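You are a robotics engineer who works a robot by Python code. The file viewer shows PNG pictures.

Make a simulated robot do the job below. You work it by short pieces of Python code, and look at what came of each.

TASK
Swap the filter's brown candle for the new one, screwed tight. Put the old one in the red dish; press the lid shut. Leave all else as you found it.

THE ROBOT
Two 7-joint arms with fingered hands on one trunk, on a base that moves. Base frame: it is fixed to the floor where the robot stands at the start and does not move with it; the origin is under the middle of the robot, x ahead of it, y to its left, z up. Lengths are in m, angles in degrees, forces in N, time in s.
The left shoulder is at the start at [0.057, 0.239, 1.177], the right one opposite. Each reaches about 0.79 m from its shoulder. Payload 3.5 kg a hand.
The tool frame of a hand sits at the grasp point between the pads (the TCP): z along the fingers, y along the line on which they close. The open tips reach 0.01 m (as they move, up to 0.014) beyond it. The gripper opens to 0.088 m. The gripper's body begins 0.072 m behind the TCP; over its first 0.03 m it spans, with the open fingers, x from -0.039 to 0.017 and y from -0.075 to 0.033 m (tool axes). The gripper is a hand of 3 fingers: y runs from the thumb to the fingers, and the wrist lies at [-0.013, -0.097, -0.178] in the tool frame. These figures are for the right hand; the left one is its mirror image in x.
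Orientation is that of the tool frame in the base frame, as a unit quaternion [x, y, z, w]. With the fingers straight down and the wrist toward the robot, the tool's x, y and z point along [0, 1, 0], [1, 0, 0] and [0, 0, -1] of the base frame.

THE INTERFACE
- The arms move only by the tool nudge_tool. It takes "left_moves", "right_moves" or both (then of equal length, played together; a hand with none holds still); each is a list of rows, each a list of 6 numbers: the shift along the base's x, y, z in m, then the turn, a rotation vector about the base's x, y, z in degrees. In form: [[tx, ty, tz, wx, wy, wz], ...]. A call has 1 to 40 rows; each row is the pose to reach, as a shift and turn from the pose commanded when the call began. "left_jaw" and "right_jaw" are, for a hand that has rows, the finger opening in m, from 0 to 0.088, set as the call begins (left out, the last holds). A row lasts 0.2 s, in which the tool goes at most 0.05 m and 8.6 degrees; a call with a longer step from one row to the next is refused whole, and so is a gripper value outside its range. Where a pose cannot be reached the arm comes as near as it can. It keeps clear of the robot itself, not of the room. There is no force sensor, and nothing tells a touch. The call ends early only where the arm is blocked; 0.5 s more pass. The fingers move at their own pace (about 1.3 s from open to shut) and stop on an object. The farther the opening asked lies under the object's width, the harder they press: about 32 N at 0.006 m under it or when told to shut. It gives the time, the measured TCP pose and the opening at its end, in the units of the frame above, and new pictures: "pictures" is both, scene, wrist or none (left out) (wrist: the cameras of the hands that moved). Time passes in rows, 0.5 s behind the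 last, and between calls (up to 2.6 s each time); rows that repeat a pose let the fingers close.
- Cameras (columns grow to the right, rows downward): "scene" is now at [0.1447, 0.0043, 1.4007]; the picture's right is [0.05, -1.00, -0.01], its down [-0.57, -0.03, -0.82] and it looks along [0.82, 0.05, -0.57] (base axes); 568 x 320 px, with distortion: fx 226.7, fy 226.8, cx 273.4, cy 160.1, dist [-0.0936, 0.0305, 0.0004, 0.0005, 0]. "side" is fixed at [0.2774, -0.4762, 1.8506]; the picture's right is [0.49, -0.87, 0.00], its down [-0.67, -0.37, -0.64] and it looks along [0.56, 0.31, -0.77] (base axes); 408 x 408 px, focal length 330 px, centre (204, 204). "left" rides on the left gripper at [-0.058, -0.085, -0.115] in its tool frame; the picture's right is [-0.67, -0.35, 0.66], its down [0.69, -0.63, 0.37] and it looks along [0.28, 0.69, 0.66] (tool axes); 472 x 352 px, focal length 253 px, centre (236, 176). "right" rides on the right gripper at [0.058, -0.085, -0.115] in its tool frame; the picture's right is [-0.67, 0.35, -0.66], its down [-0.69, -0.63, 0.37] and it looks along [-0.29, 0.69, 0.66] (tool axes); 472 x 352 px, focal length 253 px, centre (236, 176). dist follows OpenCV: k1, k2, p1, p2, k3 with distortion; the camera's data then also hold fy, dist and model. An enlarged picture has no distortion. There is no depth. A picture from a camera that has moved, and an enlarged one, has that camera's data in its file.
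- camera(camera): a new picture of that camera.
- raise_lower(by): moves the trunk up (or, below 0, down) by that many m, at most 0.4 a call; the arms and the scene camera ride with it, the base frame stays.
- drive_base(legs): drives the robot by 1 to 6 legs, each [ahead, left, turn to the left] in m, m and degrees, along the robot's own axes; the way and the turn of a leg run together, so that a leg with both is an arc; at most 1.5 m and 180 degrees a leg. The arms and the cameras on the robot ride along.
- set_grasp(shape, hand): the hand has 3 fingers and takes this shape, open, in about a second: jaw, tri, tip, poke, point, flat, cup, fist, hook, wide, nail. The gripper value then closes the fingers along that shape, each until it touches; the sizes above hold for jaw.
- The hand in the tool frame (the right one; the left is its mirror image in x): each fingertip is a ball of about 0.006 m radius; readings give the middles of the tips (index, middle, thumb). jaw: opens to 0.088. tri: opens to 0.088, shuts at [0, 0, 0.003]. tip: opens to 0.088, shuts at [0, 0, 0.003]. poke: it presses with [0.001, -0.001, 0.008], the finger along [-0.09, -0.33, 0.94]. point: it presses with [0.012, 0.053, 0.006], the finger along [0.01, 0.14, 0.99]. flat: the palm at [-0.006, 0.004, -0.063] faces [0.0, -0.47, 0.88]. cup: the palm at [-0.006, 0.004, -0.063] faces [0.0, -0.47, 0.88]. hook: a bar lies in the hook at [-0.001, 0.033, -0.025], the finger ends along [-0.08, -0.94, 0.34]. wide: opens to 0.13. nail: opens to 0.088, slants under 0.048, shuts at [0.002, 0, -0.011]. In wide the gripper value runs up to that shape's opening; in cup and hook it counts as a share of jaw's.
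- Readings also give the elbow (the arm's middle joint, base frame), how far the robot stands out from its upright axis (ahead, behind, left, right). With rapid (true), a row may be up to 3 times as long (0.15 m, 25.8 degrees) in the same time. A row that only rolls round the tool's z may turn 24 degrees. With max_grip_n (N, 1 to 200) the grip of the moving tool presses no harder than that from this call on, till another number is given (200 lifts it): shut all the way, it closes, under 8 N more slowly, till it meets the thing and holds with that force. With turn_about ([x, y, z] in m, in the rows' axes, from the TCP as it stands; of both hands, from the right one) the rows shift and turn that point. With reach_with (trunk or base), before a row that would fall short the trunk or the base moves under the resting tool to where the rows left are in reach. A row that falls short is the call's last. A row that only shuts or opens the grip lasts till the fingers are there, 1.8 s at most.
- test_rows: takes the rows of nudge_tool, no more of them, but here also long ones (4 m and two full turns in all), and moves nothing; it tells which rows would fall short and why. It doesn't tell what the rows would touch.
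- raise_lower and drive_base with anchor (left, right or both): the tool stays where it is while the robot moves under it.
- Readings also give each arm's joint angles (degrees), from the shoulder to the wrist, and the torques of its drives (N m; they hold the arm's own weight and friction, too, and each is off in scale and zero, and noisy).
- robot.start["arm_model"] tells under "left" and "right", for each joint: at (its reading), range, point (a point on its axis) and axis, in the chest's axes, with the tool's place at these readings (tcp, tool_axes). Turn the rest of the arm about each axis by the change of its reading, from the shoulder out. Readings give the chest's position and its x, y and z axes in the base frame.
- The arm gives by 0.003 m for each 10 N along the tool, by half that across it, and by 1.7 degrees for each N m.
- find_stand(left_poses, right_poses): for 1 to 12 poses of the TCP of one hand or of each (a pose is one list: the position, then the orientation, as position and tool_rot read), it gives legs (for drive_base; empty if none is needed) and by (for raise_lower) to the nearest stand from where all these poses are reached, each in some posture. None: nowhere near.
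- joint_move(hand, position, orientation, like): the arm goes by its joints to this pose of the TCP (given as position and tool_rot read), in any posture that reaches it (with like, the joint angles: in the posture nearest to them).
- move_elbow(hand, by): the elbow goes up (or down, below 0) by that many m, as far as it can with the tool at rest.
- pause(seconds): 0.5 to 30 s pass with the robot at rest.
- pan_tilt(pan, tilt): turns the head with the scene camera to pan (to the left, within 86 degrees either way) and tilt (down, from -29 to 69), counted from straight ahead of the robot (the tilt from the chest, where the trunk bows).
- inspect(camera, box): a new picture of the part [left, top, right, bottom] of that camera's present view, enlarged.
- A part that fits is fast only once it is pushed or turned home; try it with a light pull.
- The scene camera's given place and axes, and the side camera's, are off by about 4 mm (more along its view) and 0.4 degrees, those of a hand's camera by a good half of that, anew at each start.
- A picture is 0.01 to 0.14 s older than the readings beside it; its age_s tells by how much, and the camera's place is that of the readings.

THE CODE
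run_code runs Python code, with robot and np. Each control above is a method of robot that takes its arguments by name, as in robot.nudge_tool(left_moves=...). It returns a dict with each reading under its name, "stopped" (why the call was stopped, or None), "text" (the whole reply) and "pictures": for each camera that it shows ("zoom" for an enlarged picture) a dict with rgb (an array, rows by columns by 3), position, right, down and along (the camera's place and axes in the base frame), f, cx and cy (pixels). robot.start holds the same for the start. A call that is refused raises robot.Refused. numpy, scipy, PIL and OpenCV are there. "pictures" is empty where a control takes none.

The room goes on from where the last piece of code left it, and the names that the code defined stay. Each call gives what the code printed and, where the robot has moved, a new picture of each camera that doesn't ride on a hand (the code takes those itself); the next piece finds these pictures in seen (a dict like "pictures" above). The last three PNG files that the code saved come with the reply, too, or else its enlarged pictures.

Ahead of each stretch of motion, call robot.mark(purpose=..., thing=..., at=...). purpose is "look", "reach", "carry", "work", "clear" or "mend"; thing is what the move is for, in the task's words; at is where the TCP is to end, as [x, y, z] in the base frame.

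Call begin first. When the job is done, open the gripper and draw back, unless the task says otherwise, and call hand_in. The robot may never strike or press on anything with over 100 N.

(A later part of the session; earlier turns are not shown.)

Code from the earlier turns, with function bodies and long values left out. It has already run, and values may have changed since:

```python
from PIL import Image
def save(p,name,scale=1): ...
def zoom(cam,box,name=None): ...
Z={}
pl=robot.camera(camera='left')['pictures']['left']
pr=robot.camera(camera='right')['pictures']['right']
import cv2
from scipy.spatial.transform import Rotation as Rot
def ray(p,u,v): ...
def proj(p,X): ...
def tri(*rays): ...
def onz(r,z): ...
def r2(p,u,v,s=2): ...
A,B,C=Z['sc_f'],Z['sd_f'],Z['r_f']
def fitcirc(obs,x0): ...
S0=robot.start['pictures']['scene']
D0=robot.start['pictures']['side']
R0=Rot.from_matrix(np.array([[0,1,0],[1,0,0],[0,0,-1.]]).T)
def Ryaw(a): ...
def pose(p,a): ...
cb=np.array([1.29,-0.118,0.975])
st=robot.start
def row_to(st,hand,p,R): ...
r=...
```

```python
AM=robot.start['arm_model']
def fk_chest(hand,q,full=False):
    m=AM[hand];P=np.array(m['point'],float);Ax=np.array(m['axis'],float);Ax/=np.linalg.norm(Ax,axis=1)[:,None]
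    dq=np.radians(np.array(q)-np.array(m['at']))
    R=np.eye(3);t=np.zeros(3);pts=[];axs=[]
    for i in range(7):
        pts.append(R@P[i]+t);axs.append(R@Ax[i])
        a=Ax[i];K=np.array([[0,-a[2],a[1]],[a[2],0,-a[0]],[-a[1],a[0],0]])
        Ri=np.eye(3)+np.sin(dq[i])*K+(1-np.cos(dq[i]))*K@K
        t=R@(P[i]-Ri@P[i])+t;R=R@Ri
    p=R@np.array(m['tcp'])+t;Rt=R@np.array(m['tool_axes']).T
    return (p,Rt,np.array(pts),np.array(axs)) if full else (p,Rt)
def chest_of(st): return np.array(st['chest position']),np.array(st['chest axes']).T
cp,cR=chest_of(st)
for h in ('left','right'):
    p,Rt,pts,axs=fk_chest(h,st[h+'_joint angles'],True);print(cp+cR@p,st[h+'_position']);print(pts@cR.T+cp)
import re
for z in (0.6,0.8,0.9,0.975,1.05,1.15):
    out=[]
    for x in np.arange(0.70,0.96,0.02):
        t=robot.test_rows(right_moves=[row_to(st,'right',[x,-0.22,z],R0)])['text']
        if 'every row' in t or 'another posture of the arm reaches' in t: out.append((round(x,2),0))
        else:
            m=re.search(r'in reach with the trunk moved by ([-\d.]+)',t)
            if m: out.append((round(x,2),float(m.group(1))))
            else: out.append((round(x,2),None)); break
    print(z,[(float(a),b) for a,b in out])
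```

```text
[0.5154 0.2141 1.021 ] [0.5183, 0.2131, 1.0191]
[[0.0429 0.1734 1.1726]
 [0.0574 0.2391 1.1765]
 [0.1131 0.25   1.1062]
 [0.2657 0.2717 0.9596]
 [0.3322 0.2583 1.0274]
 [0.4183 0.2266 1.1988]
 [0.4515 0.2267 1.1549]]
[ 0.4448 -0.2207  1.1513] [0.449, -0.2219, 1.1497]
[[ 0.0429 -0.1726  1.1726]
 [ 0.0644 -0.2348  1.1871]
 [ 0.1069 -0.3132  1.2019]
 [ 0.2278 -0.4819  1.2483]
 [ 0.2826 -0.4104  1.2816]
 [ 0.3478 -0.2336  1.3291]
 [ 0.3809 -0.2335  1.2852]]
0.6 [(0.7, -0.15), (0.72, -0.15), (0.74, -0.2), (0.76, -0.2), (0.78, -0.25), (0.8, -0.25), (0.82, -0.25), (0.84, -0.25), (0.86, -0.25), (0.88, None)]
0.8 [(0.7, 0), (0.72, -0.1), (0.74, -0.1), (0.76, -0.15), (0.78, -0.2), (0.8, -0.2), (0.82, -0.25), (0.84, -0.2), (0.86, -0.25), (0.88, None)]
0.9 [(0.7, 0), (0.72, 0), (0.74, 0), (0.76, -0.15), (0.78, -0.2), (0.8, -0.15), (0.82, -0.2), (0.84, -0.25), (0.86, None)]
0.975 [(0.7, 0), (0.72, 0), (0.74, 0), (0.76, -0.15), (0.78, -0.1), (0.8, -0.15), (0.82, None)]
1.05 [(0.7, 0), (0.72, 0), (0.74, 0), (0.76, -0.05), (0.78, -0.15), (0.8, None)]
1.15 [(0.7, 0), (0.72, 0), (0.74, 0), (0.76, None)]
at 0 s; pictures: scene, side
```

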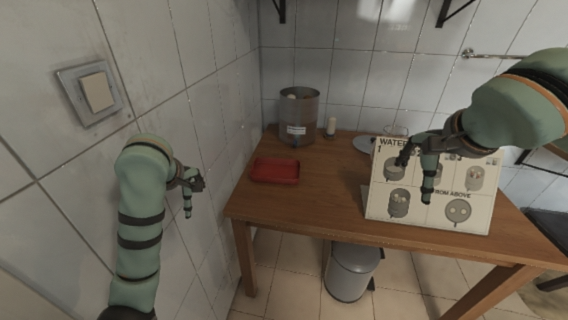

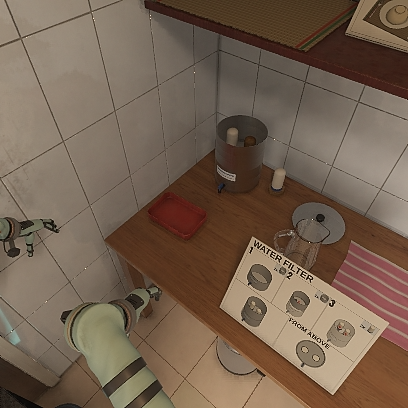

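```python
def lin_rows(st,hand,wps,n=None):
    return [row_to(st,hand,p,R) for p,R in wps]
for z in (0.75,0.65,0.55):
    Rr=Ryaw(-90)
    wps=[([0.35,0.2,z],Ryaw(-45)),([0.32,0.0,z],Rr)]+[([x,0.0,z],Rr) for x in np.arange(0.30,-0.05,-0.02)]
    t=robot.test_rows(left_moves=lin_rows(st,'left',wps))['text']
    print(z,t)
```

```text
0.75 left hand would fall short: row 11, 12, 13, 14, 15, 16, 17, 18, 19, 20 (row 11: the arm would meet the robot's body; short by 0.016 m and 0.0 degrees; no clear posture reaches the last pose from here; it does with the base 0.1 m ahead and 0.0 to the left; with reach_with the robot looks for a place from which the rows are in reach)
left fingertips at the last pose, as now bent (base frame): [[-0.046, -0.048, 0.75], [-0.032, -0.049, 0.749], [-0.041, 0.051, 0.75]]
0.65 left hand would fall short: row 9, 10, 11, 12, 13, 14, 15, 16, 17, 18, 19, 20 (row 9: the arm would meet the robot's body; short by 0.019 m and 0.0 degrees; no clear posture reaches the last pose from here; it does with the base 0.2 m ahead and 0.0 to the left; with reach_with the robot looks for a place from which the rows are in reach)
left fingertips at the last pose, as now bent (base frame): [[-0.046, -0.048, 0.65], [-0.032, -0.049, 0.649], [-0.041, 0.051, 0.65]]
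0.55 left hand would fall short: row 7, 8, 9, 10, 11, 12, 13, 14, 15, 16, 17, 18, 19, 20 (row 7: the arm would meet the robot's body; short by 0.016 m and 0.0 degrees; no clear posture reaches the last pose from here; it does with the base -0.3 m ahead and 0.0 to the left; with reach_with the robot looks for a place from which the rows are in reach)
left fingertips at the last pose, as now bent (base frame): [[-0.046, -0.048, 0.55], [-0.032, -0.049, 0.549], [-0.041, 0.051, 0.55]]
at 0 s; pictures: scene, side
```

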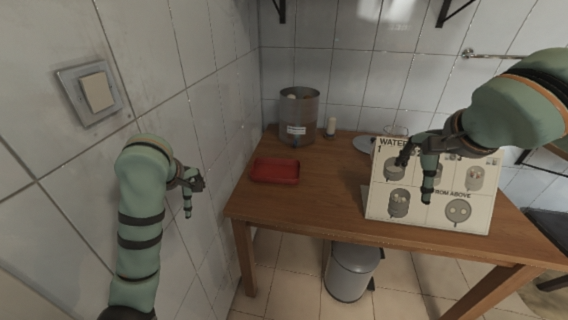

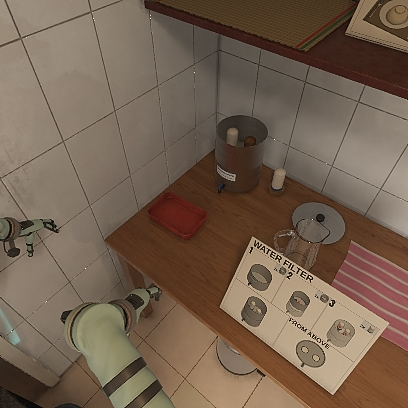

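```python
robot.mark(purpose='look',thing='floor in front of the table',at=st['left_position'])
r=robot.pan_tilt(pan=0,tilt=66)
Sdown=r['pictures']['scene'];save(Sdown,'a.png',2.5)
print(r['text'])
print({a:b for a,b in Sdown.items() if a!='rgb'})
```

```text
clock: 1.4
left_position: [0.5187, 0.2135, 1.0193]
left_tool_rot: [0.707, 0.708, 0.0, -0.002]
left_opening: 0.0876
left_shape: jaw
left_fingertips: [[-0.0056, 0.0488, 0.0019], [0.0093, 0.0505, 0.0033], [-0.0001, -0.0505, 0.0014]]
left_joint angles: [44.6, 11.9, 5.0, 115.5, 75.0, -156.3, 77.7]
left_joint torques: [9.04, 3.14, 1.07, 3.22, 0.09, 0.16, 0.02]
left_elbow: [0.266, 0.2682, 0.9597]
right_position: [0.4492, -0.2216, 1.1501]
right_tool_rot: [0.708, 0.707, 0.0, -0.001]
right_opening: 0.0876
right_shape: jaw
right_fingertips: [[0.0054, 0.0492, 0.0021], [-0.0091, 0.0501, 0.0033], [0.0005, -0.0499, 0.001]]
right_joint angles: [83.4, 80.2, -45.2, 126.2, -136.2, 108.9, -149.5]
right_joint torques: [8.92, 3.25, 4.1, -1.53, -0.28, -0.13, 0.16]
right_elbow: [0.2266, -0.4786, 1.2499]
trunk travel left (down, up): [-0.252, 0.203]
robot x, y, heading: [0.0002, -0.0024, -0.2]
stands out: [0.583, 0.249, 0.324, 0.547]
chest position: [0.0065, -0.0003, 1.1758]
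chest axes: [[0.9937, 0.0001, -0.1124], [0.0, 1.0, 0.0006], [0.1124, -0.0006, 0.9937]]
head pan, tilt: [0.0, 66.1]
{'position': array([ 0.1069, -0.0007,  1.3526]), 'right': array([-0.0001, -1.    , -0.0006]), 'down': array([-0.9539,  0.0003, -0.3003]), 'along': array([ 0.3003,  0.0005, -0.9539]), 'f': 226.7, 'cx': 273.4, 'cy': 160.1, 'fy': 226.8, 'dist': array([-0.0936,  0.0305,  0.0004,  0.0005,  0.    ]), 'model': 'radial', 'age_s': 0.021}
at 1 s; pictures: scene, side, a.png
```

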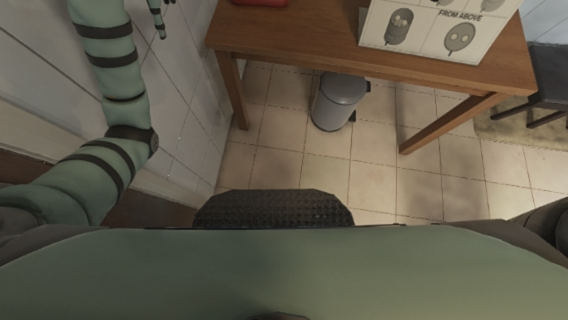

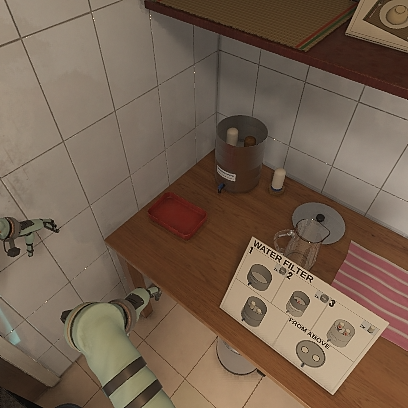

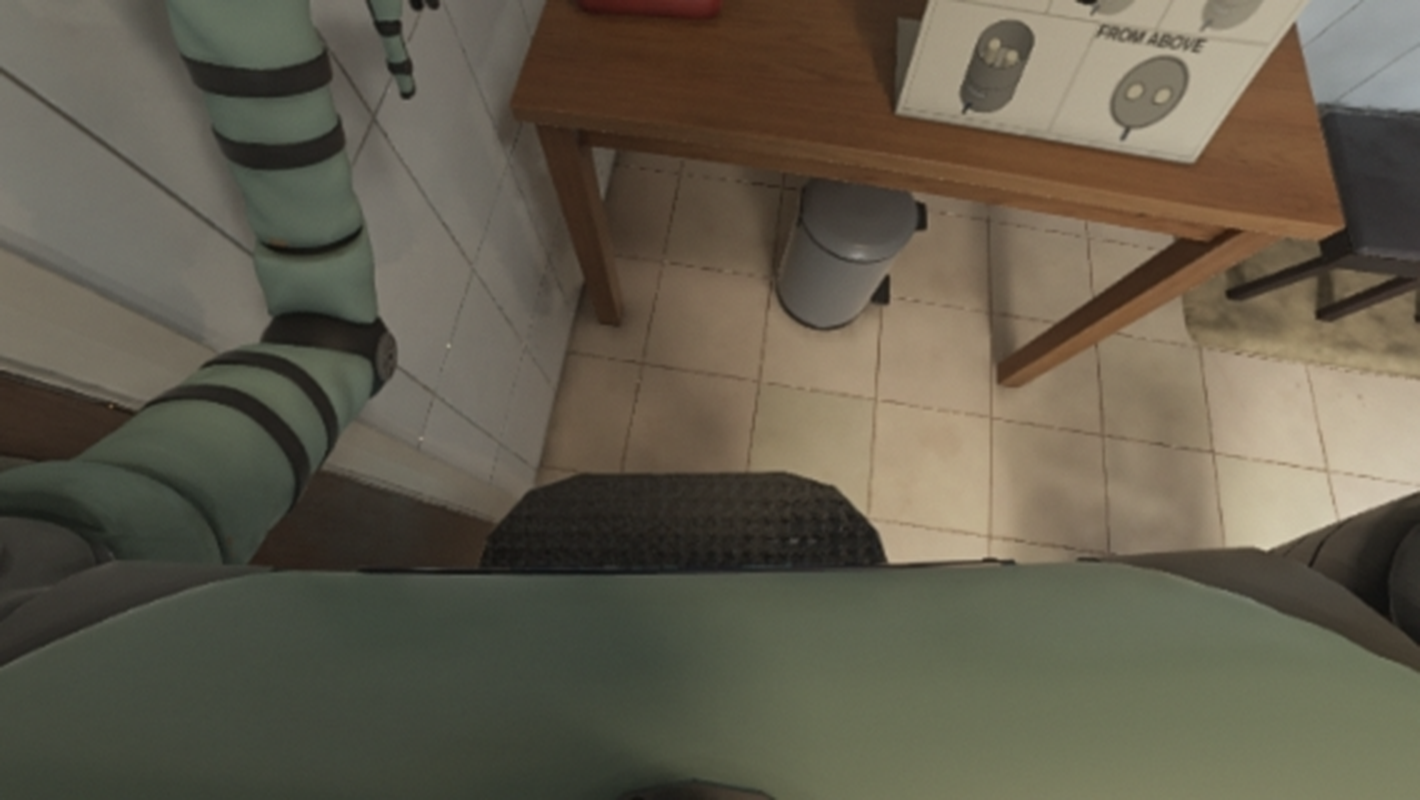

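```python
st=r
def ok(hand,p,R,st_=None):
    s=st_ or st
    t=robot.test_rows(**{hand+'_moves':[row_to(s,hand,p,R)]})['text']
    return ('every row' in t) or ('another posture of the arm reaches' in t), t
print(onz(ray(Sdown,330,131),0),onz(ray(Sdown,243,129),0),onz(ray(Sdown,205,42),0.755),onz(ray(Sdown,537,90),0.755))
for z in (0.9,0.76,0.66,0.55):
  out=[]
  for az in (0,30,50,70,90):
    d=np.array([np.cos(np.radians(az)),np.sin(np.radians(az)),0])
    # fingers pointing inward and down
    zt=-d*np.cos(np.radians(35))+np.array([0,0,-1])*np.sin(np.radians(35))
    yt=np.cross([0,0,1],d)*-1
    R=Rot.from_matrix(np.array([np.cross(yt,zt),yt,zt]).T)
    last=None
    for rad in np.arange(0.26,0.04,-0.02):
        o,t=ok('left',d*rad+[0,0,z],R)
        if o: last=round(float(rad),2)
        elif last is not None: break
    out.append((az,last))
  print(z,out)
```

```text
[ 0.7329 -0.3716  0.    ] [ 0.7467  0.1995 -0.    ] [0.7209 0.235  0.755 ] [ 0.539  -0.8743  0.755 ]
0.9 [(0, 0.06), (30, 0.12), (50, 0.16), (70, 0.16), (90, 0.16)]
0.76 [(0, 0.16), (30, 0.2), (50, 0.18), (70, 0.18), (90, 0.12)]
0.66 [(0, 0.18), (30, 0.24), (50, 0.22), (70, 0.22), (90, 0.18)]
0.55 [(0, None), (30, 0.24), (50, 0.22), (70, 0.22), (90, 0.18)]
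at 1 s; pictures: scene, side
```

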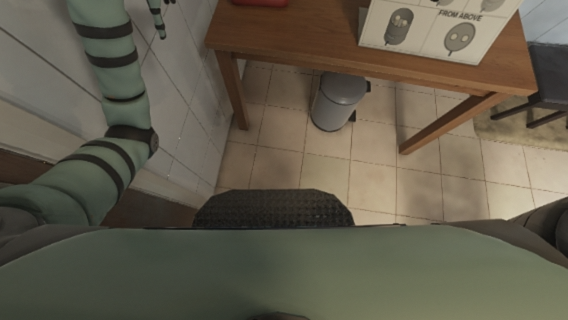

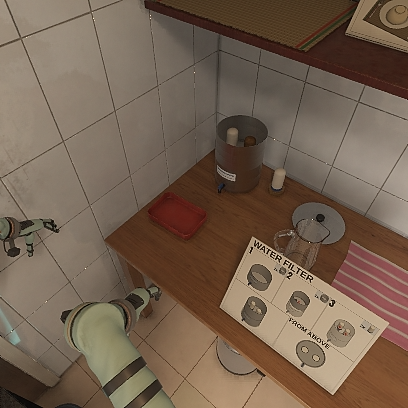

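```python
TH=-10.6  # table heading
O=np.array([0.724,0.232]);eu=np.array([np.cos(np.radians(TH)),np.sin(np.radians(TH))]);ev=np.array([-eu[1],eu[0]])
def T2B(u,v,z=0): return np.r_[O+u*eu+v*ev,z]
def B2T(p): return np.r_[(np.array(p[:2])-O)@eu,(np.array(p[:2])-O)@ev,p[2]]
cb=np.array([1.287,-0.118,0.975]);cn=np.array([1.315,-0.263,0.85]);ck=np.array([1.215,-0.482,0.792]);cf=np.array([1.292,-0.074,1.06])
print([B2T(x) for x in (cb,cn,ck,cf)])
def virt(stand,p,R):
    uc,vc,th=stand;b=T2B(uc,vc);Rz=Rot.from_euler('z',-(th+TH),degrees=True)
    return Rz.apply(np.array(p)-b),Rz*R
def vtest(stand,wps,hand='left'):
    rows=[row_to(st,hand,*virt(stand,p,R)) for p,R in wps]
    return robot.test_rows(**{hand+'_moves':rows})['text'].split('\n')[0]
def short(t):
    m=re.search(r'short: row ([\d, ]+) \(row \d+: ([^;]*); short by ([\d.]+) m and ([\d.]+)',t)
    return 'ok' if m is None else m.groups()
for stand in [(-0.21,-0.38,-45),(-0.21,-0.38,-60),(-0.20,-0.36,-75)]:
    print(stand)
    up=np.array([0,0,0.17])
    for sg in (1,-1):
        wps=[(cb+up-[0.1,0,0],Ryaw(TH)),(cb+up,Ryaw(TH)),(cb,Ryaw(TH))]+[(cb,Ryaw(TH+sg*a)) for a in range(10,121,10)]
        print(' turn',sg,short(vtest(stand,wps)))
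    print(' new',short(vtest(stand,[(cn+[-0.1,0,0.25],Ryaw(TH-10)),(cn+[0,0,0.1],Ryaw(TH-10)),(cn,Ryaw(TH-10))])))
    print(' lid',short(vtest(stand,[(ck+[-0.1,0.1,0.3],Ryaw(TH-35)),(ck+[0,0,0.1],Ryaw(TH-35)),(ck,Ryaw(TH-35))])))
```

```text
[array([ 0.6178, -0.2405,  0.975 ]), array([ 0.672 , -0.3778,  0.85  ]), array([ 0.614 , -0.6115,  0.792 ]), array([ 0.6146, -0.1963,  1.06  ])]
(-0.21, -0.38, -45)
 turn 1 ('12, 13, 14, 15', 'the arm is stretched', '0.002', '10.0')
 turn -1 ('10, 11, 12, 13, 14, 15', 'the arm is stretched', '0.001', '9.0')
 new ('3', 'the arm is stretched', '0.055', '0.0')
 lid ('2, 3', 'the arm is stretched', '0.042', '0.0')
(-0.21, -0.38, -60)
 turn 1 ('14, 15', 'the arm is stretched', '0.002', '12.0')
 turn -1 ('11, 12, 13, 14, 15', 'the arm is stretched', '0.002', '12.0')
 new ok
 lid ('3', 'the arm is stretched', '0.029', '0.0')
(-0.2, -0.36, -75)
 turn 1 ('14, 15', 'the arm is stretched', '0.002', '178.0')
 turn -1 ('11, 12, 13, 14, 15', 'the arm is stretched', '0.003', '7.0')
 new ok
 lid ok
at 1 s; pictures: scene, side
```

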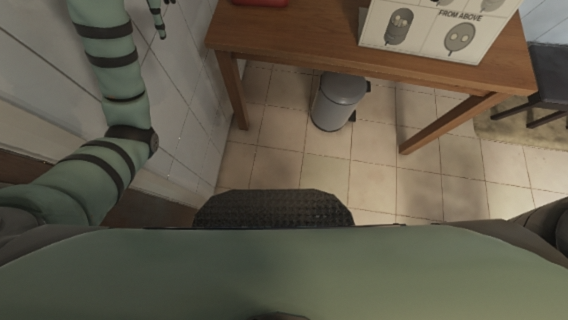

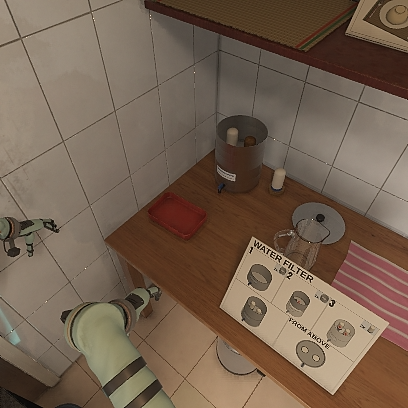

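```python
def leg_to(st,xy,hd):
    x,y,h=st['robot x, y, heading'];d=Rot.from_euler('z',-h,degrees=True).apply([xy[0]-x,xy[1]-y,0])[:2]
    th=np.radians(hd-h)
    if abs(th)<1e-4: a=d
    else:
        V=np.array([[np.sin(th),-(1-np.cos(th))],[1-np.cos(th),np.sin(th)]])/th;a=np.linalg.solve(V,d)
    return [float(a[0]),float(a[1]),float(hd-h)]
def brief(r,h='left'):
    print('t',r['clock'],'stopped',r['stopped'],'|pos',r[h+'_position'],'rot',r[h+'_tool_rot'],'open',r[h+'_opening'])
    print('  q',r[h+'_joint angles'],'tau',r[h+'_joint torques'],'elbow',r[h+'_elbow'],'base',r['robot x, y, heading'],'chest',r['chest position'])
HD=TH-72
lg=leg_to(st,T2B(-0.40,-0.39),HD);print(lg)
robot.mark(purpose='reach',thing='brown candle',at=[0.53,-0.59,1.02])
st=robot.drive_base(legs=[lg]);brief(st)
st=robot.pan_tilt(pan=74,tilt=34);brief(st);print(st['stands out'])
S1=st['pictures']['scene'];save(S1,'a.png',2.5)
```

```text
[0.2664035604780122, 0.12518476336923512, -82.39999999999999]
t 5.8 stopped None |pos [0.5629, -0.5521, 1.0186] rot [0.997, 0.081, 0.001, -0.001] open 0.0876
  q [44.6, 11.8, 4.9, 115.5, 75.1, -156.4, 77.7] tau [9.37, 3.8, 0.71, 2.97, 0.1, 0.1, -0.01] elbow [0.5795, -0.291, 0.9594] base [0.2677, -0.0746, -80.6] chest [0.2686, -0.0814, 1.1752]
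t 7.6 stopped None |pos [0.5632, -0.5518, 1.0187] rot [0.997, 0.082, 0.001, -0.001] open 0.0876
  q [44.6, 11.8, 4.9, 115.5, 75.1, -156.4, 77.7] tau [9.26, 3.55, 0.8, 3.04, 0.11, 0.2, -0.01] elbow [0.5795, -0.291, 0.9594] base [0.2677, -0.0746, -80.6] chest [0.2688, -0.0812, 1.1752]
[0.582, 0.251, 0.324, 0.547]
at 8 s; pictures: scene, side, a.png
```

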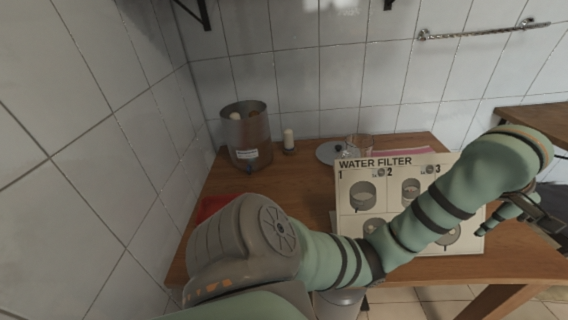

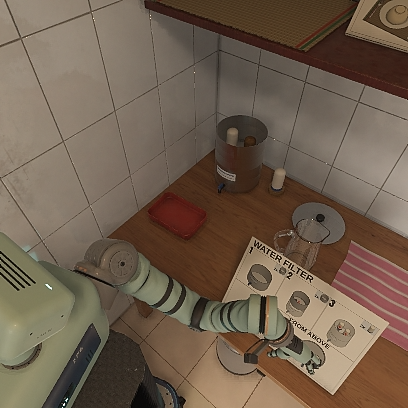

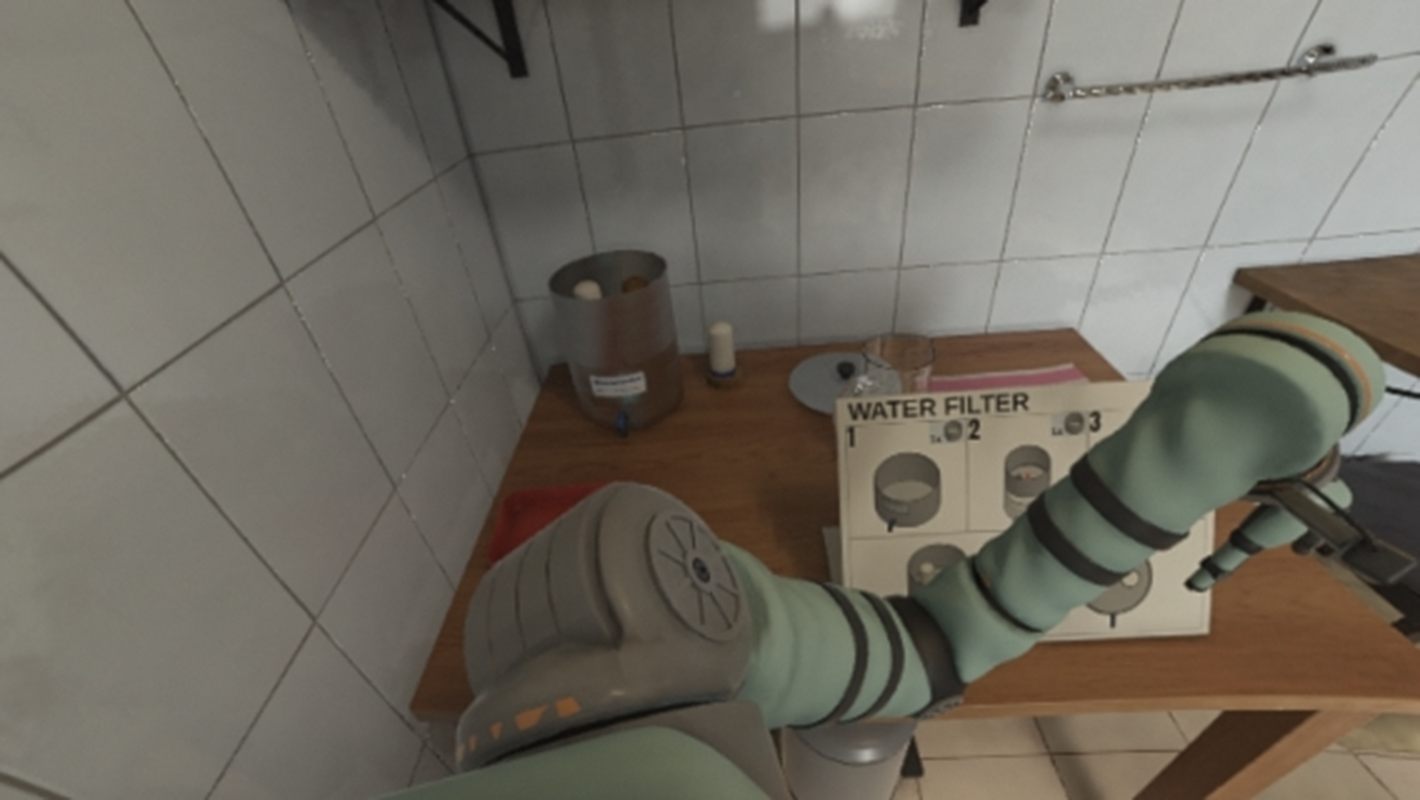

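```python
Z['body']=zoom('side',[20,250,270,408],'a.png')
Z['sc_f1']=zoom('scene',[205,90,310,180],'b.png')
Z['sc_l1']=zoom('scene',[300,115,400,180],'c.png')
print(B2T(np.array([0.2677,-0.0746,0])))
```

```text
[-0.3921 -0.3853  0.    ]
at 8 s; pictures: a.png, b.png, c.png
```

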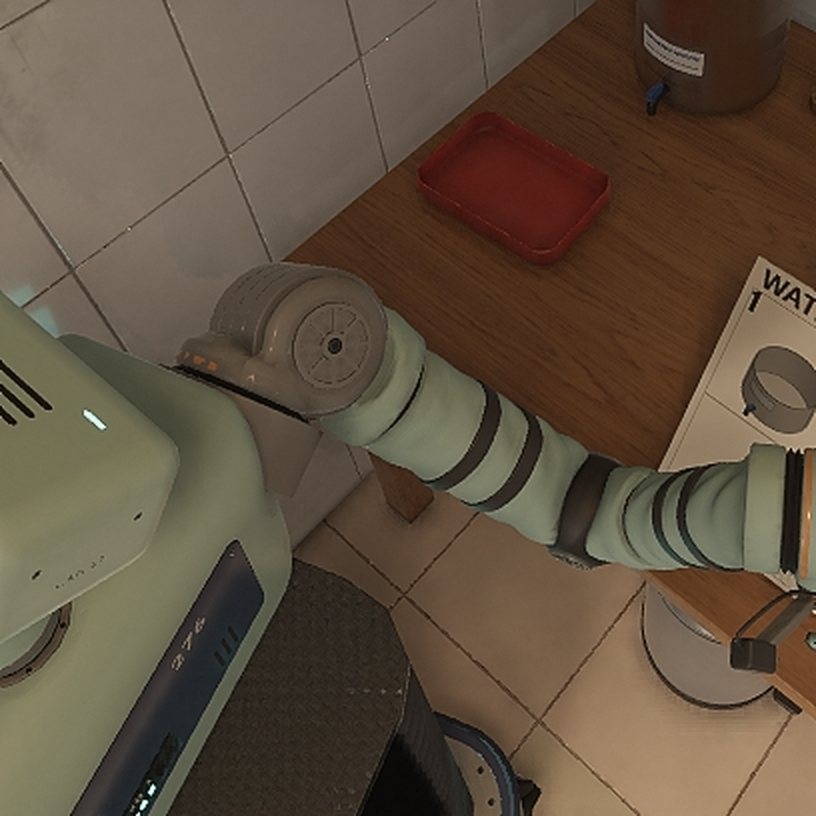

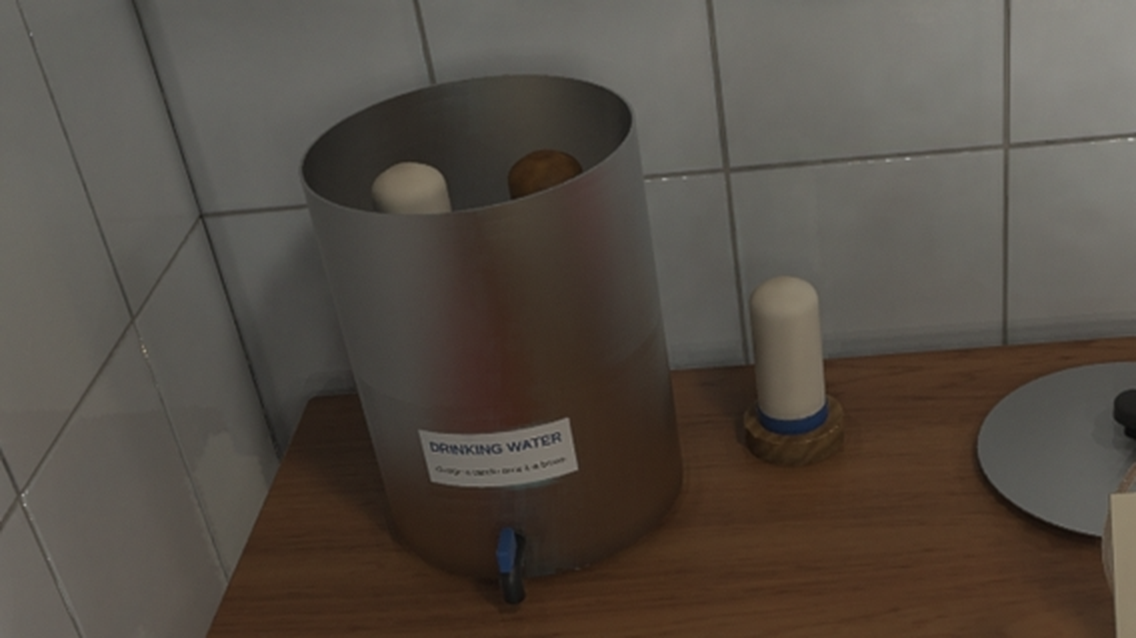

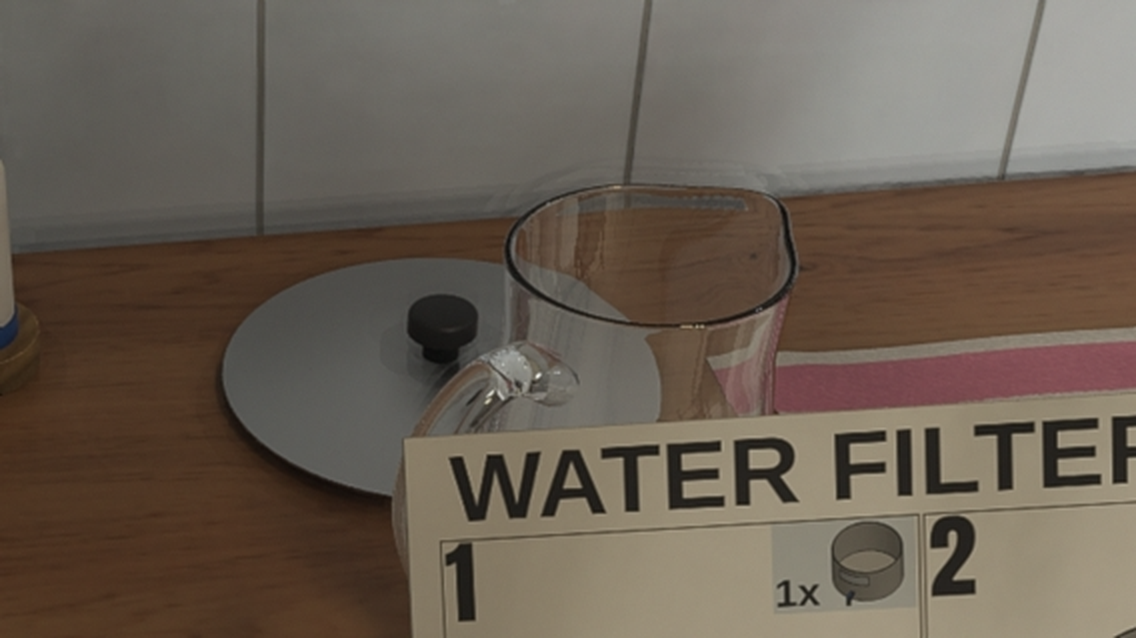

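```python
def to_robot(ray_,st):
    x,y,h=st['robot x, y, heading'];Rz=Rot.from_euler('z',-h,degrees=True)
    return Rz.apply(ray_[0]-[x,y,0]),Rz.apply(ray_[1])
for a in [(578,473),(528,492),(490,535)]:
    for b in [(412,672),(387,607),(332,572)]:
        print(a,b,tri(r2(Sdown,*a,s=2.5),to_robot(r2(Z['body'],*b),st)))
for z in (0.1,0.15,0.2): print([onz(to_robot(r2(Z['body'],*b),st),z) for b in [(440,713),(490,735),(517,780),(522,815)]])
Z['body2']=zoom('side',[90,320,200,408],'a.png')
```

```text
(578, 473) (412, 672) (array([0.1813, 0.0936, 0.9405]), [0.0155, 0.0155])
(578, 473) (387, 607) (array([0.1668, 0.0919, 1.0386]), [0.0323, 0.0323])
(578, 473) (332, 572) (array([0.1501, 0.0758, 1.1346]), [0.0345, 0.0345])
(528, 492) (412, 672) (array([0.172 , 0.1186, 0.9103]), [0.0038, 0.0038])
(528, 492) (387, 607) (array([0.1576, 0.1173, 0.9932]), [0.0174, 0.0174])
(528, 492) (332, 572) (array([0.1425, 0.0947, 1.0992]), [0.0241, 0.0241])
(490, 535) (412, 672) (array([0.1505, 0.144 , 0.8639]), [0.0228, 0.0228])
(490, 535) (387, 607) (array([0.1359, 0.1476, 0.9248]), [0.0027, 0.0027])
(490, 535) (332, 572) (array([0.1251, 0.1175, 1.0472]), [0.014, 0.014])
[array([0.0433, 0.2255, 0.1   ]), array([0.1244, 0.2238, 0.1   ]), array([0.1837, 0.1841, 0.1   ]), array([0.2069, 0.1469, 0.1   ])]
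[array([0.0535, 0.2175, 0.15  ]), array([0.1322, 0.2158, 0.15  ]), array([0.1898, 0.1773, 0.15  ]), array([0.2123, 0.1411, 0.15  ])]
[array([0.0636, 0.2094, 0.2   ]), array([0.14  , 0.2078, 0.2   ]), array([0.1959, 0.1704, 0.2   ]), array([0.2178, 0.1353, 0.2   ])]
at 8 s; pictures: a.png
```

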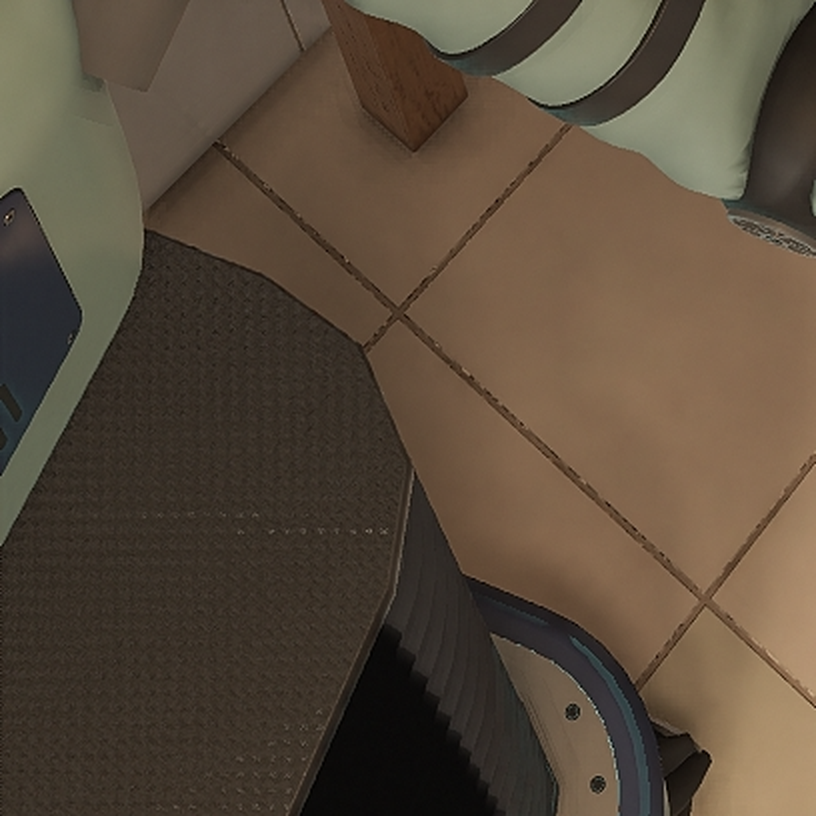

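```python
def tool(st,h='left'): return np.array(st[h+'_position']),Rot.from_quat(st[h+'_tool_rot'])
def overlay(p,curves,name,s=2):
    im=cv2.resize(np.ascontiguousarray(p['rgb']).astype('uint8'),None,fx=s,fy=s,interpolation=cv2.INTER_CUBIC)
    for X,col in curves:
        q=(proj(p,X)+.5)*s-.5
        if len(q)==1: cv2.circle(im,tuple(int(round(v*16)) for v in q[0]),40,col,-1,cv2.LINE_AA,4)
        else: cv2.polylines(im,[np.round(q*16).astype(np.int32)],False,col,1,cv2.LINE_AA,4)
    Image.fromarray(im).save(name)
def grid(st,h):
    p,R=tool(st,h);c=[]
    for y in np.arange(-0.08,0.081,0.02): c.append((p+R.apply([[0,y,0.0],[0,y,-0.12]]),(255,255,0) if abs(y)>1e-6 else (255,0,0)))
    for z in np.arange(-0.12,0.001,0.02): c.append((p+R.apply([[0,-0.08,z],[0,0.08,z]]),(255,255,0) if abs(z)>1e-6 else (255,0,0)))
    return c
z=zoom('side',[255,305,345,395]);overlay(z,grid(st,'left'),'a.png')
overlay(Z['sd_b'],grid(robot.start,'left'),'b.png',4)
Image.open('b.png').crop((0,500,450,900)).resize((900,800)).save('b.png')
pl1=robot.camera(camera='left')['pictures']['left'];overlay(pl1,grid(st,'left'),'c.png')
```

```text
at 8 s; pictures: a.png, b.png, c.png
```

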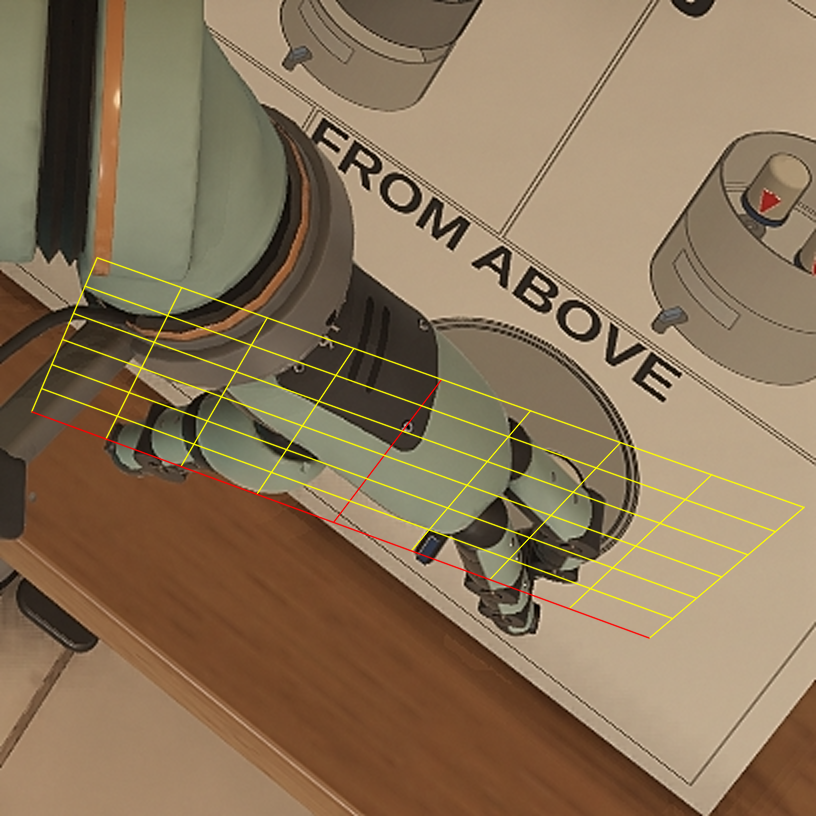

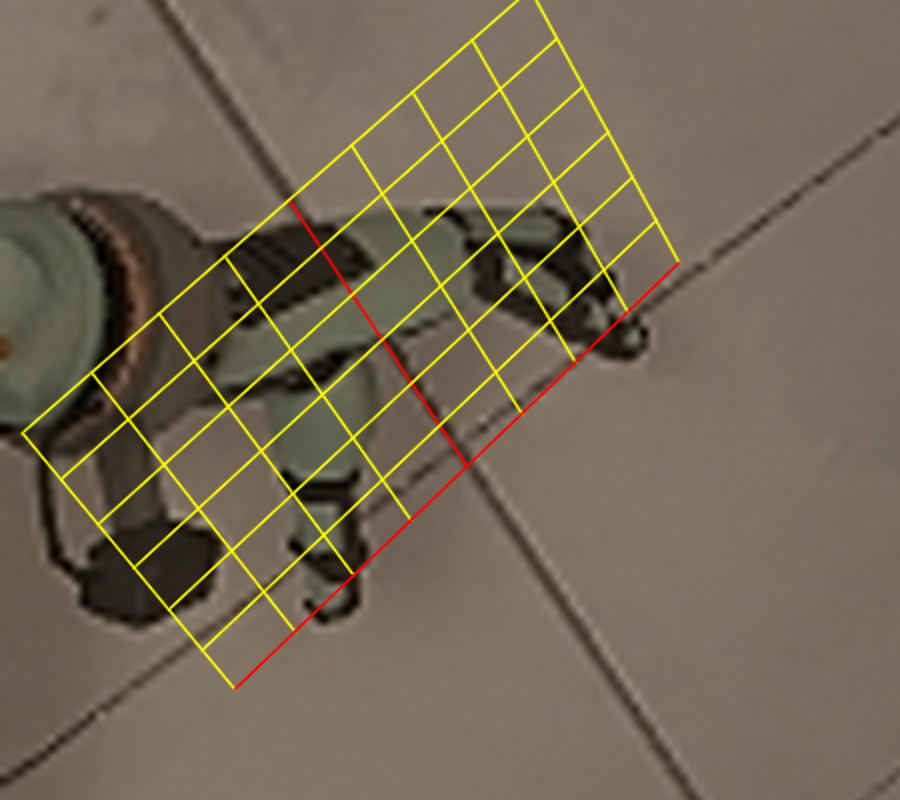

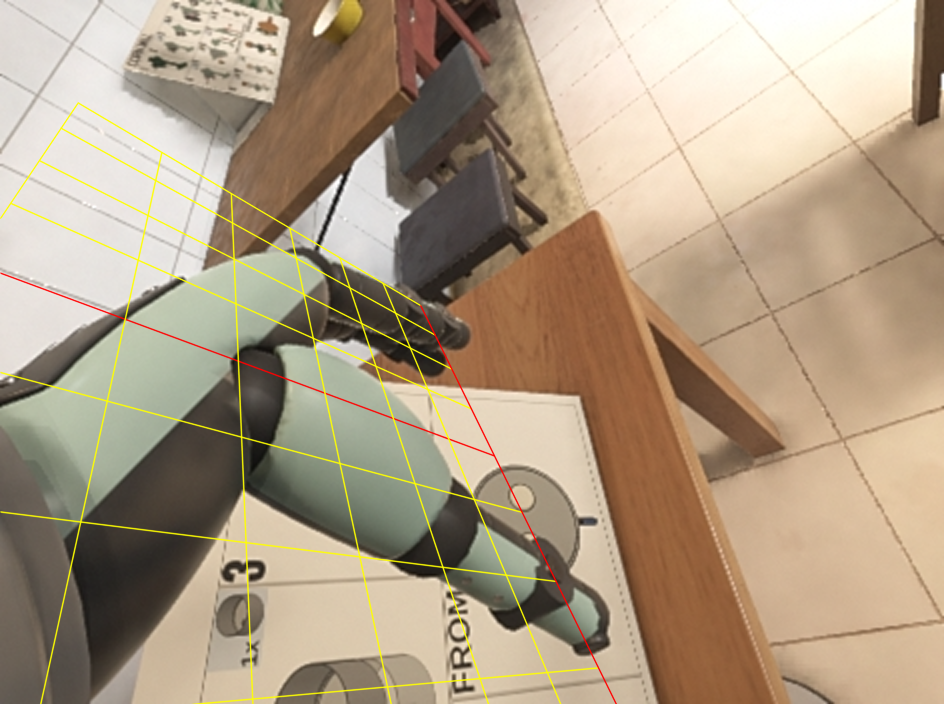

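```python
from scipy.interpolate import PchipInterpolator, CubicSpline
from scipy.spatial.transform import Slerp
CMD={}
def cur(h='left'):
    return CMD.get(h) or tool(st,h)
def plan(wps,step=0.04,astep=7.5,h='left',start=None,ease=True):
    p0,Rc=start or cur(h)
    P=np.array([p0]+[np.array(w[0],float) for w in wps]);Rs=Rot.concatenate([Rc]+[w[1] for w in wps])
    seg=np.array([max(np.linalg.norm(P[i+1]-P[i])/step,np.degrees((Rs[i+1]*Rs[i].inv()).magnitude())/astep,1e-3) for i in range(len(P)-1)])
    s=np.r_[0,np.cumsum(seg)]
    f=PchipInterpolator(s,P);g=Slerp(s,Rs)
    ss=np.linspace(0,s[-1],400);Pp=f(ss);Rr=g(ss)
    c=np.r_[0,np.cumsum(np.maximum(np.linalg.norm(np.diff(Pp,axis=0),axis=1)/step,np.degrees((Rr[1:]*Rr[:-1].inv()).magnitude())/astep))]
    n=max(1,int(np.ceil(c[-1]-1e-6)))
    if ease and n>=3:
        w=np.r_[0.5,np.ones(n-1),0.6,0.3];t=np.cumsum(w)/w.sum()
    else: t=np.arange(1,n+1)/n
    sq=np.minimum(np.interp(t*c[-1],c,ss),s[-1])
    return [(f(x),g(x)) for x in sq]
def rows_of(poses,h='left'):
    p0,Rc=cur(h)
    return [[float(x) for x in np.r_[p-p0,(R*Rc.inv()).as_rotvec(degrees=True)]] for p,R in poses]
def test(poses,h='left'):
    return robot.test_rows(**{h+'_moves':rows_of(poses,h)})['text']
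def go(poses,h='left',jaw=None,pics=None,**kw):
    global st
    a={h+'_moves':rows_of(poses,h)};a.update(kw)
    if jaw is not None: a[h+'_jaw']=jaw
    if pics: a['pictures']=pics
    st=robot.nudge_tool(**a)
    if st['stopped'] or 'short' in st['text']: CMD.pop(h,None);print(st['text'])
    else: CMD[h]=(np.array(poses[-1][0]),poses[-1][1])
    brief(st,h)
    p,R=tool(st,h);print('  err',p-poses[-1][0],(R*poses[-1][1].inv()).as_rotvec(degrees=True))
    return st
def Yt(a): return Ryaw(TH+a)
print(B2T(tool(st)[0]))
ps=plan([(T2B(0.10,-0.60,1.10),Yt(-55)),(T2B(0.40,-0.27,1.13),Yt(-25))])
print(len(ps),test(ps))
for p,R in ps: print(B2T(p))
```

```text
[-0.0139 -0.8     1.0187]
20 every row is in reach
left fingertips at the last pose, as now bent (base frame): [[1.104, -0.138, 1.13], [1.113, -0.127, 1.129], [1.026, -0.076, 1.131]]
[-0.0066 -0.7845  1.0265]
[ 0.0086 -0.7537  1.0421]
[ 0.0245 -0.723   1.0571]
[ 0.0415 -0.6923  1.0711]
[ 0.0596 -0.6616  1.0834]
[ 0.079  -0.6309  1.0933]
[ 0.0998 -0.6002  1.1   ]
[ 0.1217 -0.5699  1.1045]
[ 0.1443 -0.5399  1.1088]
[ 0.1674 -0.5104  1.1127]
[ 0.1912 -0.4813  1.1162]
[ 0.2156 -0.4528  1.1194]
[ 0.2405 -0.4247  1.1222]
[ 0.2661 -0.3971  1.1246]
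[ 0.2923 -0.37    1.1265]
[ 0.3191 -0.3435  1.1281]
[ 0.3465 -0.3176  1.1292]
[ 0.3744 -0.2923  1.1298]
[ 0.3914 -0.2774  1.13  ]
[ 0.4  -0.27  1.13]
at 8 s; pictures: scene, side
```

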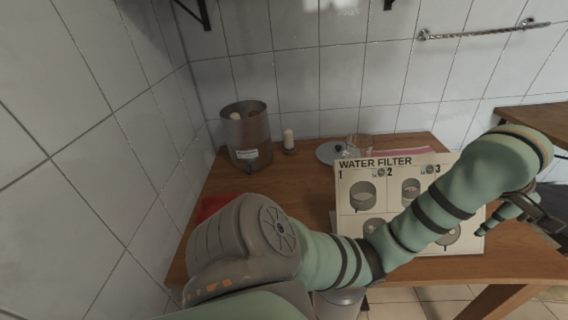

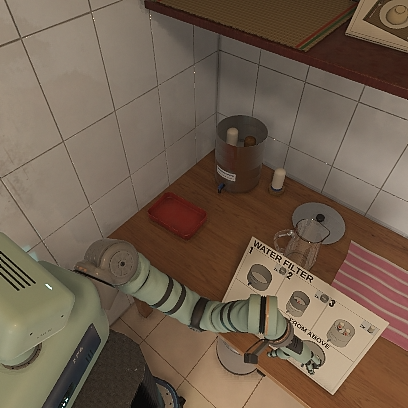

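```python
robot.mark(purpose='reach',thing='brown candle',at=list(map(float,T2B(0.41,-0.27,1.125))))
ps=plan([(T2B(0.10,-0.60,1.10),Yt(-60)),(T2B(0.40,-0.27,1.125),Yt(-35))])
t=test(ps);print(t)
if 'every row' in t:
    go(ps,jaw=0.066,pics='wrist');L1=st['pictures']['left'];save(L1,'a.png',2);stL1=st
    print(st['left_fingertips'],st['stands out'])
```

```text
every row is in reach
left fingertips at the last pose, as now bent (base frame): [[1.098, -0.144, 1.125], [1.108, -0.135, 1.124], [1.032, -0.069, 1.126]]
t 12.8 stopped None |pos [1.0673, -0.1048, 1.1278] rot [0.926, 0.377, -0.001, -0.002] open 0.0678
  q [-7.5, 72.5, 86.4, 68.6, 97.7, -134.5, 25.9] tau [-0.89, 16.89, 2.31, 3.19, 0.34, 0.28, 0.03] elbow [0.7989, -0.003, 1.1107] base [0.2677, -0.0746, -80.6] chest [0.2698, -0.08, 1.1733]
  err [-0.0002  0.0022  0.0028] [ 0.1689  0.1927 -0.0948]
[[-0.0054, 0.0392, 0.004], [0.0091, 0.0382, 0.0032], [-0.0002, -0.0404, 0.0027]] [0.512, 0.251, 0.833, 0.545]
at 13 s; pictures: scene, side, a.png
```

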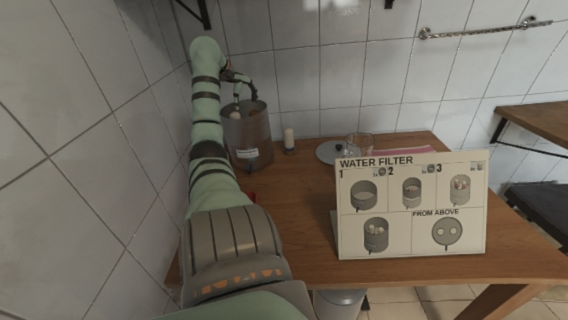

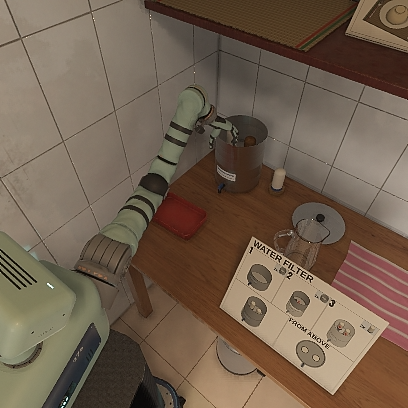

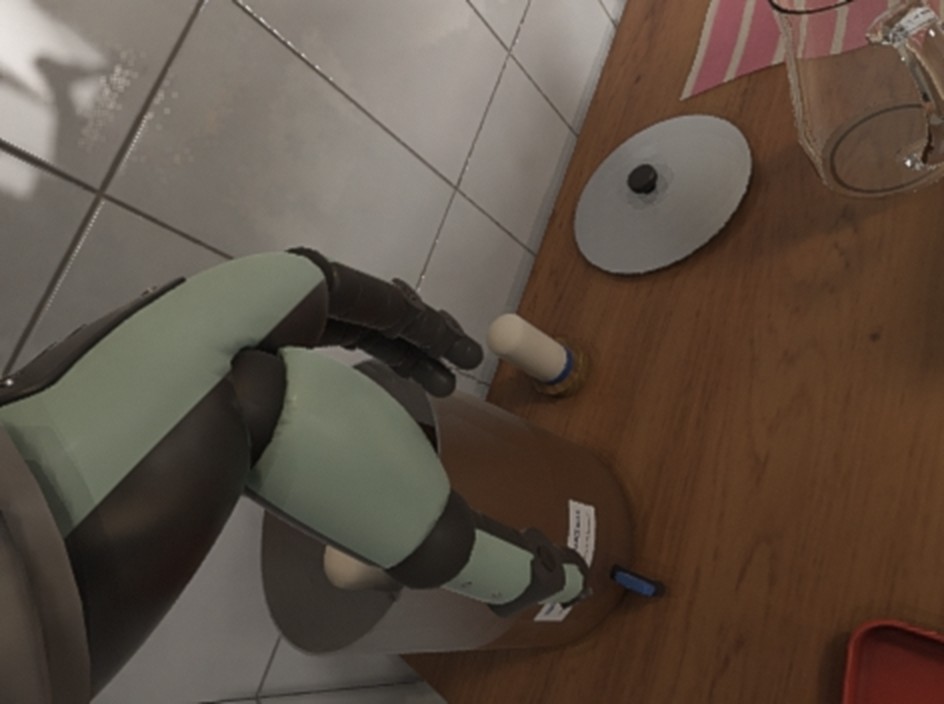

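```python
def onplane(r,n,c):
    o,d=r;return o+d*(c-n@o)/(n@d)
EV=np.r_[ev,0];EU=np.r_[eu,0]
for vv in (0.06,0.0,-0.05):
    print('shelf corner',vv,B2T(onplane(r2(Z['sd_s'],45,22),EV,vv+O@ev)))
print('bracket bottom',B2T(onplane(r2(Z['sc_s'],200,134),EU,0.79+O@eu)))
print('wall',B2T(np.array([1.4439,-0.246,0.9])),B2T(np.array([1.5172,0.153,0.9])))
Z['L1_lid']=zoom('left',[275,45,395,145],'a.png')
Z['L1_new']=zoom('left',[225,140,310,210],'b.png')
Z['L1_lab']=zoom('left',[230,225,350,335],'c.png')
```

```text
shelf corner 0.06 [0.418  0.06   1.4687]
shelf corner 0.0 [ 0.366 -0.     1.496]
shelf corner -0.05 [ 0.3226 -0.05    1.5188]
bracket bottom [ 0.79   -0.0553  1.3355]
wall [ 0.7955 -0.3374  0.9   ] [0.7942 0.0683 0.9   ]
at 13 s; pictures: a.png, b.png, c.png
```

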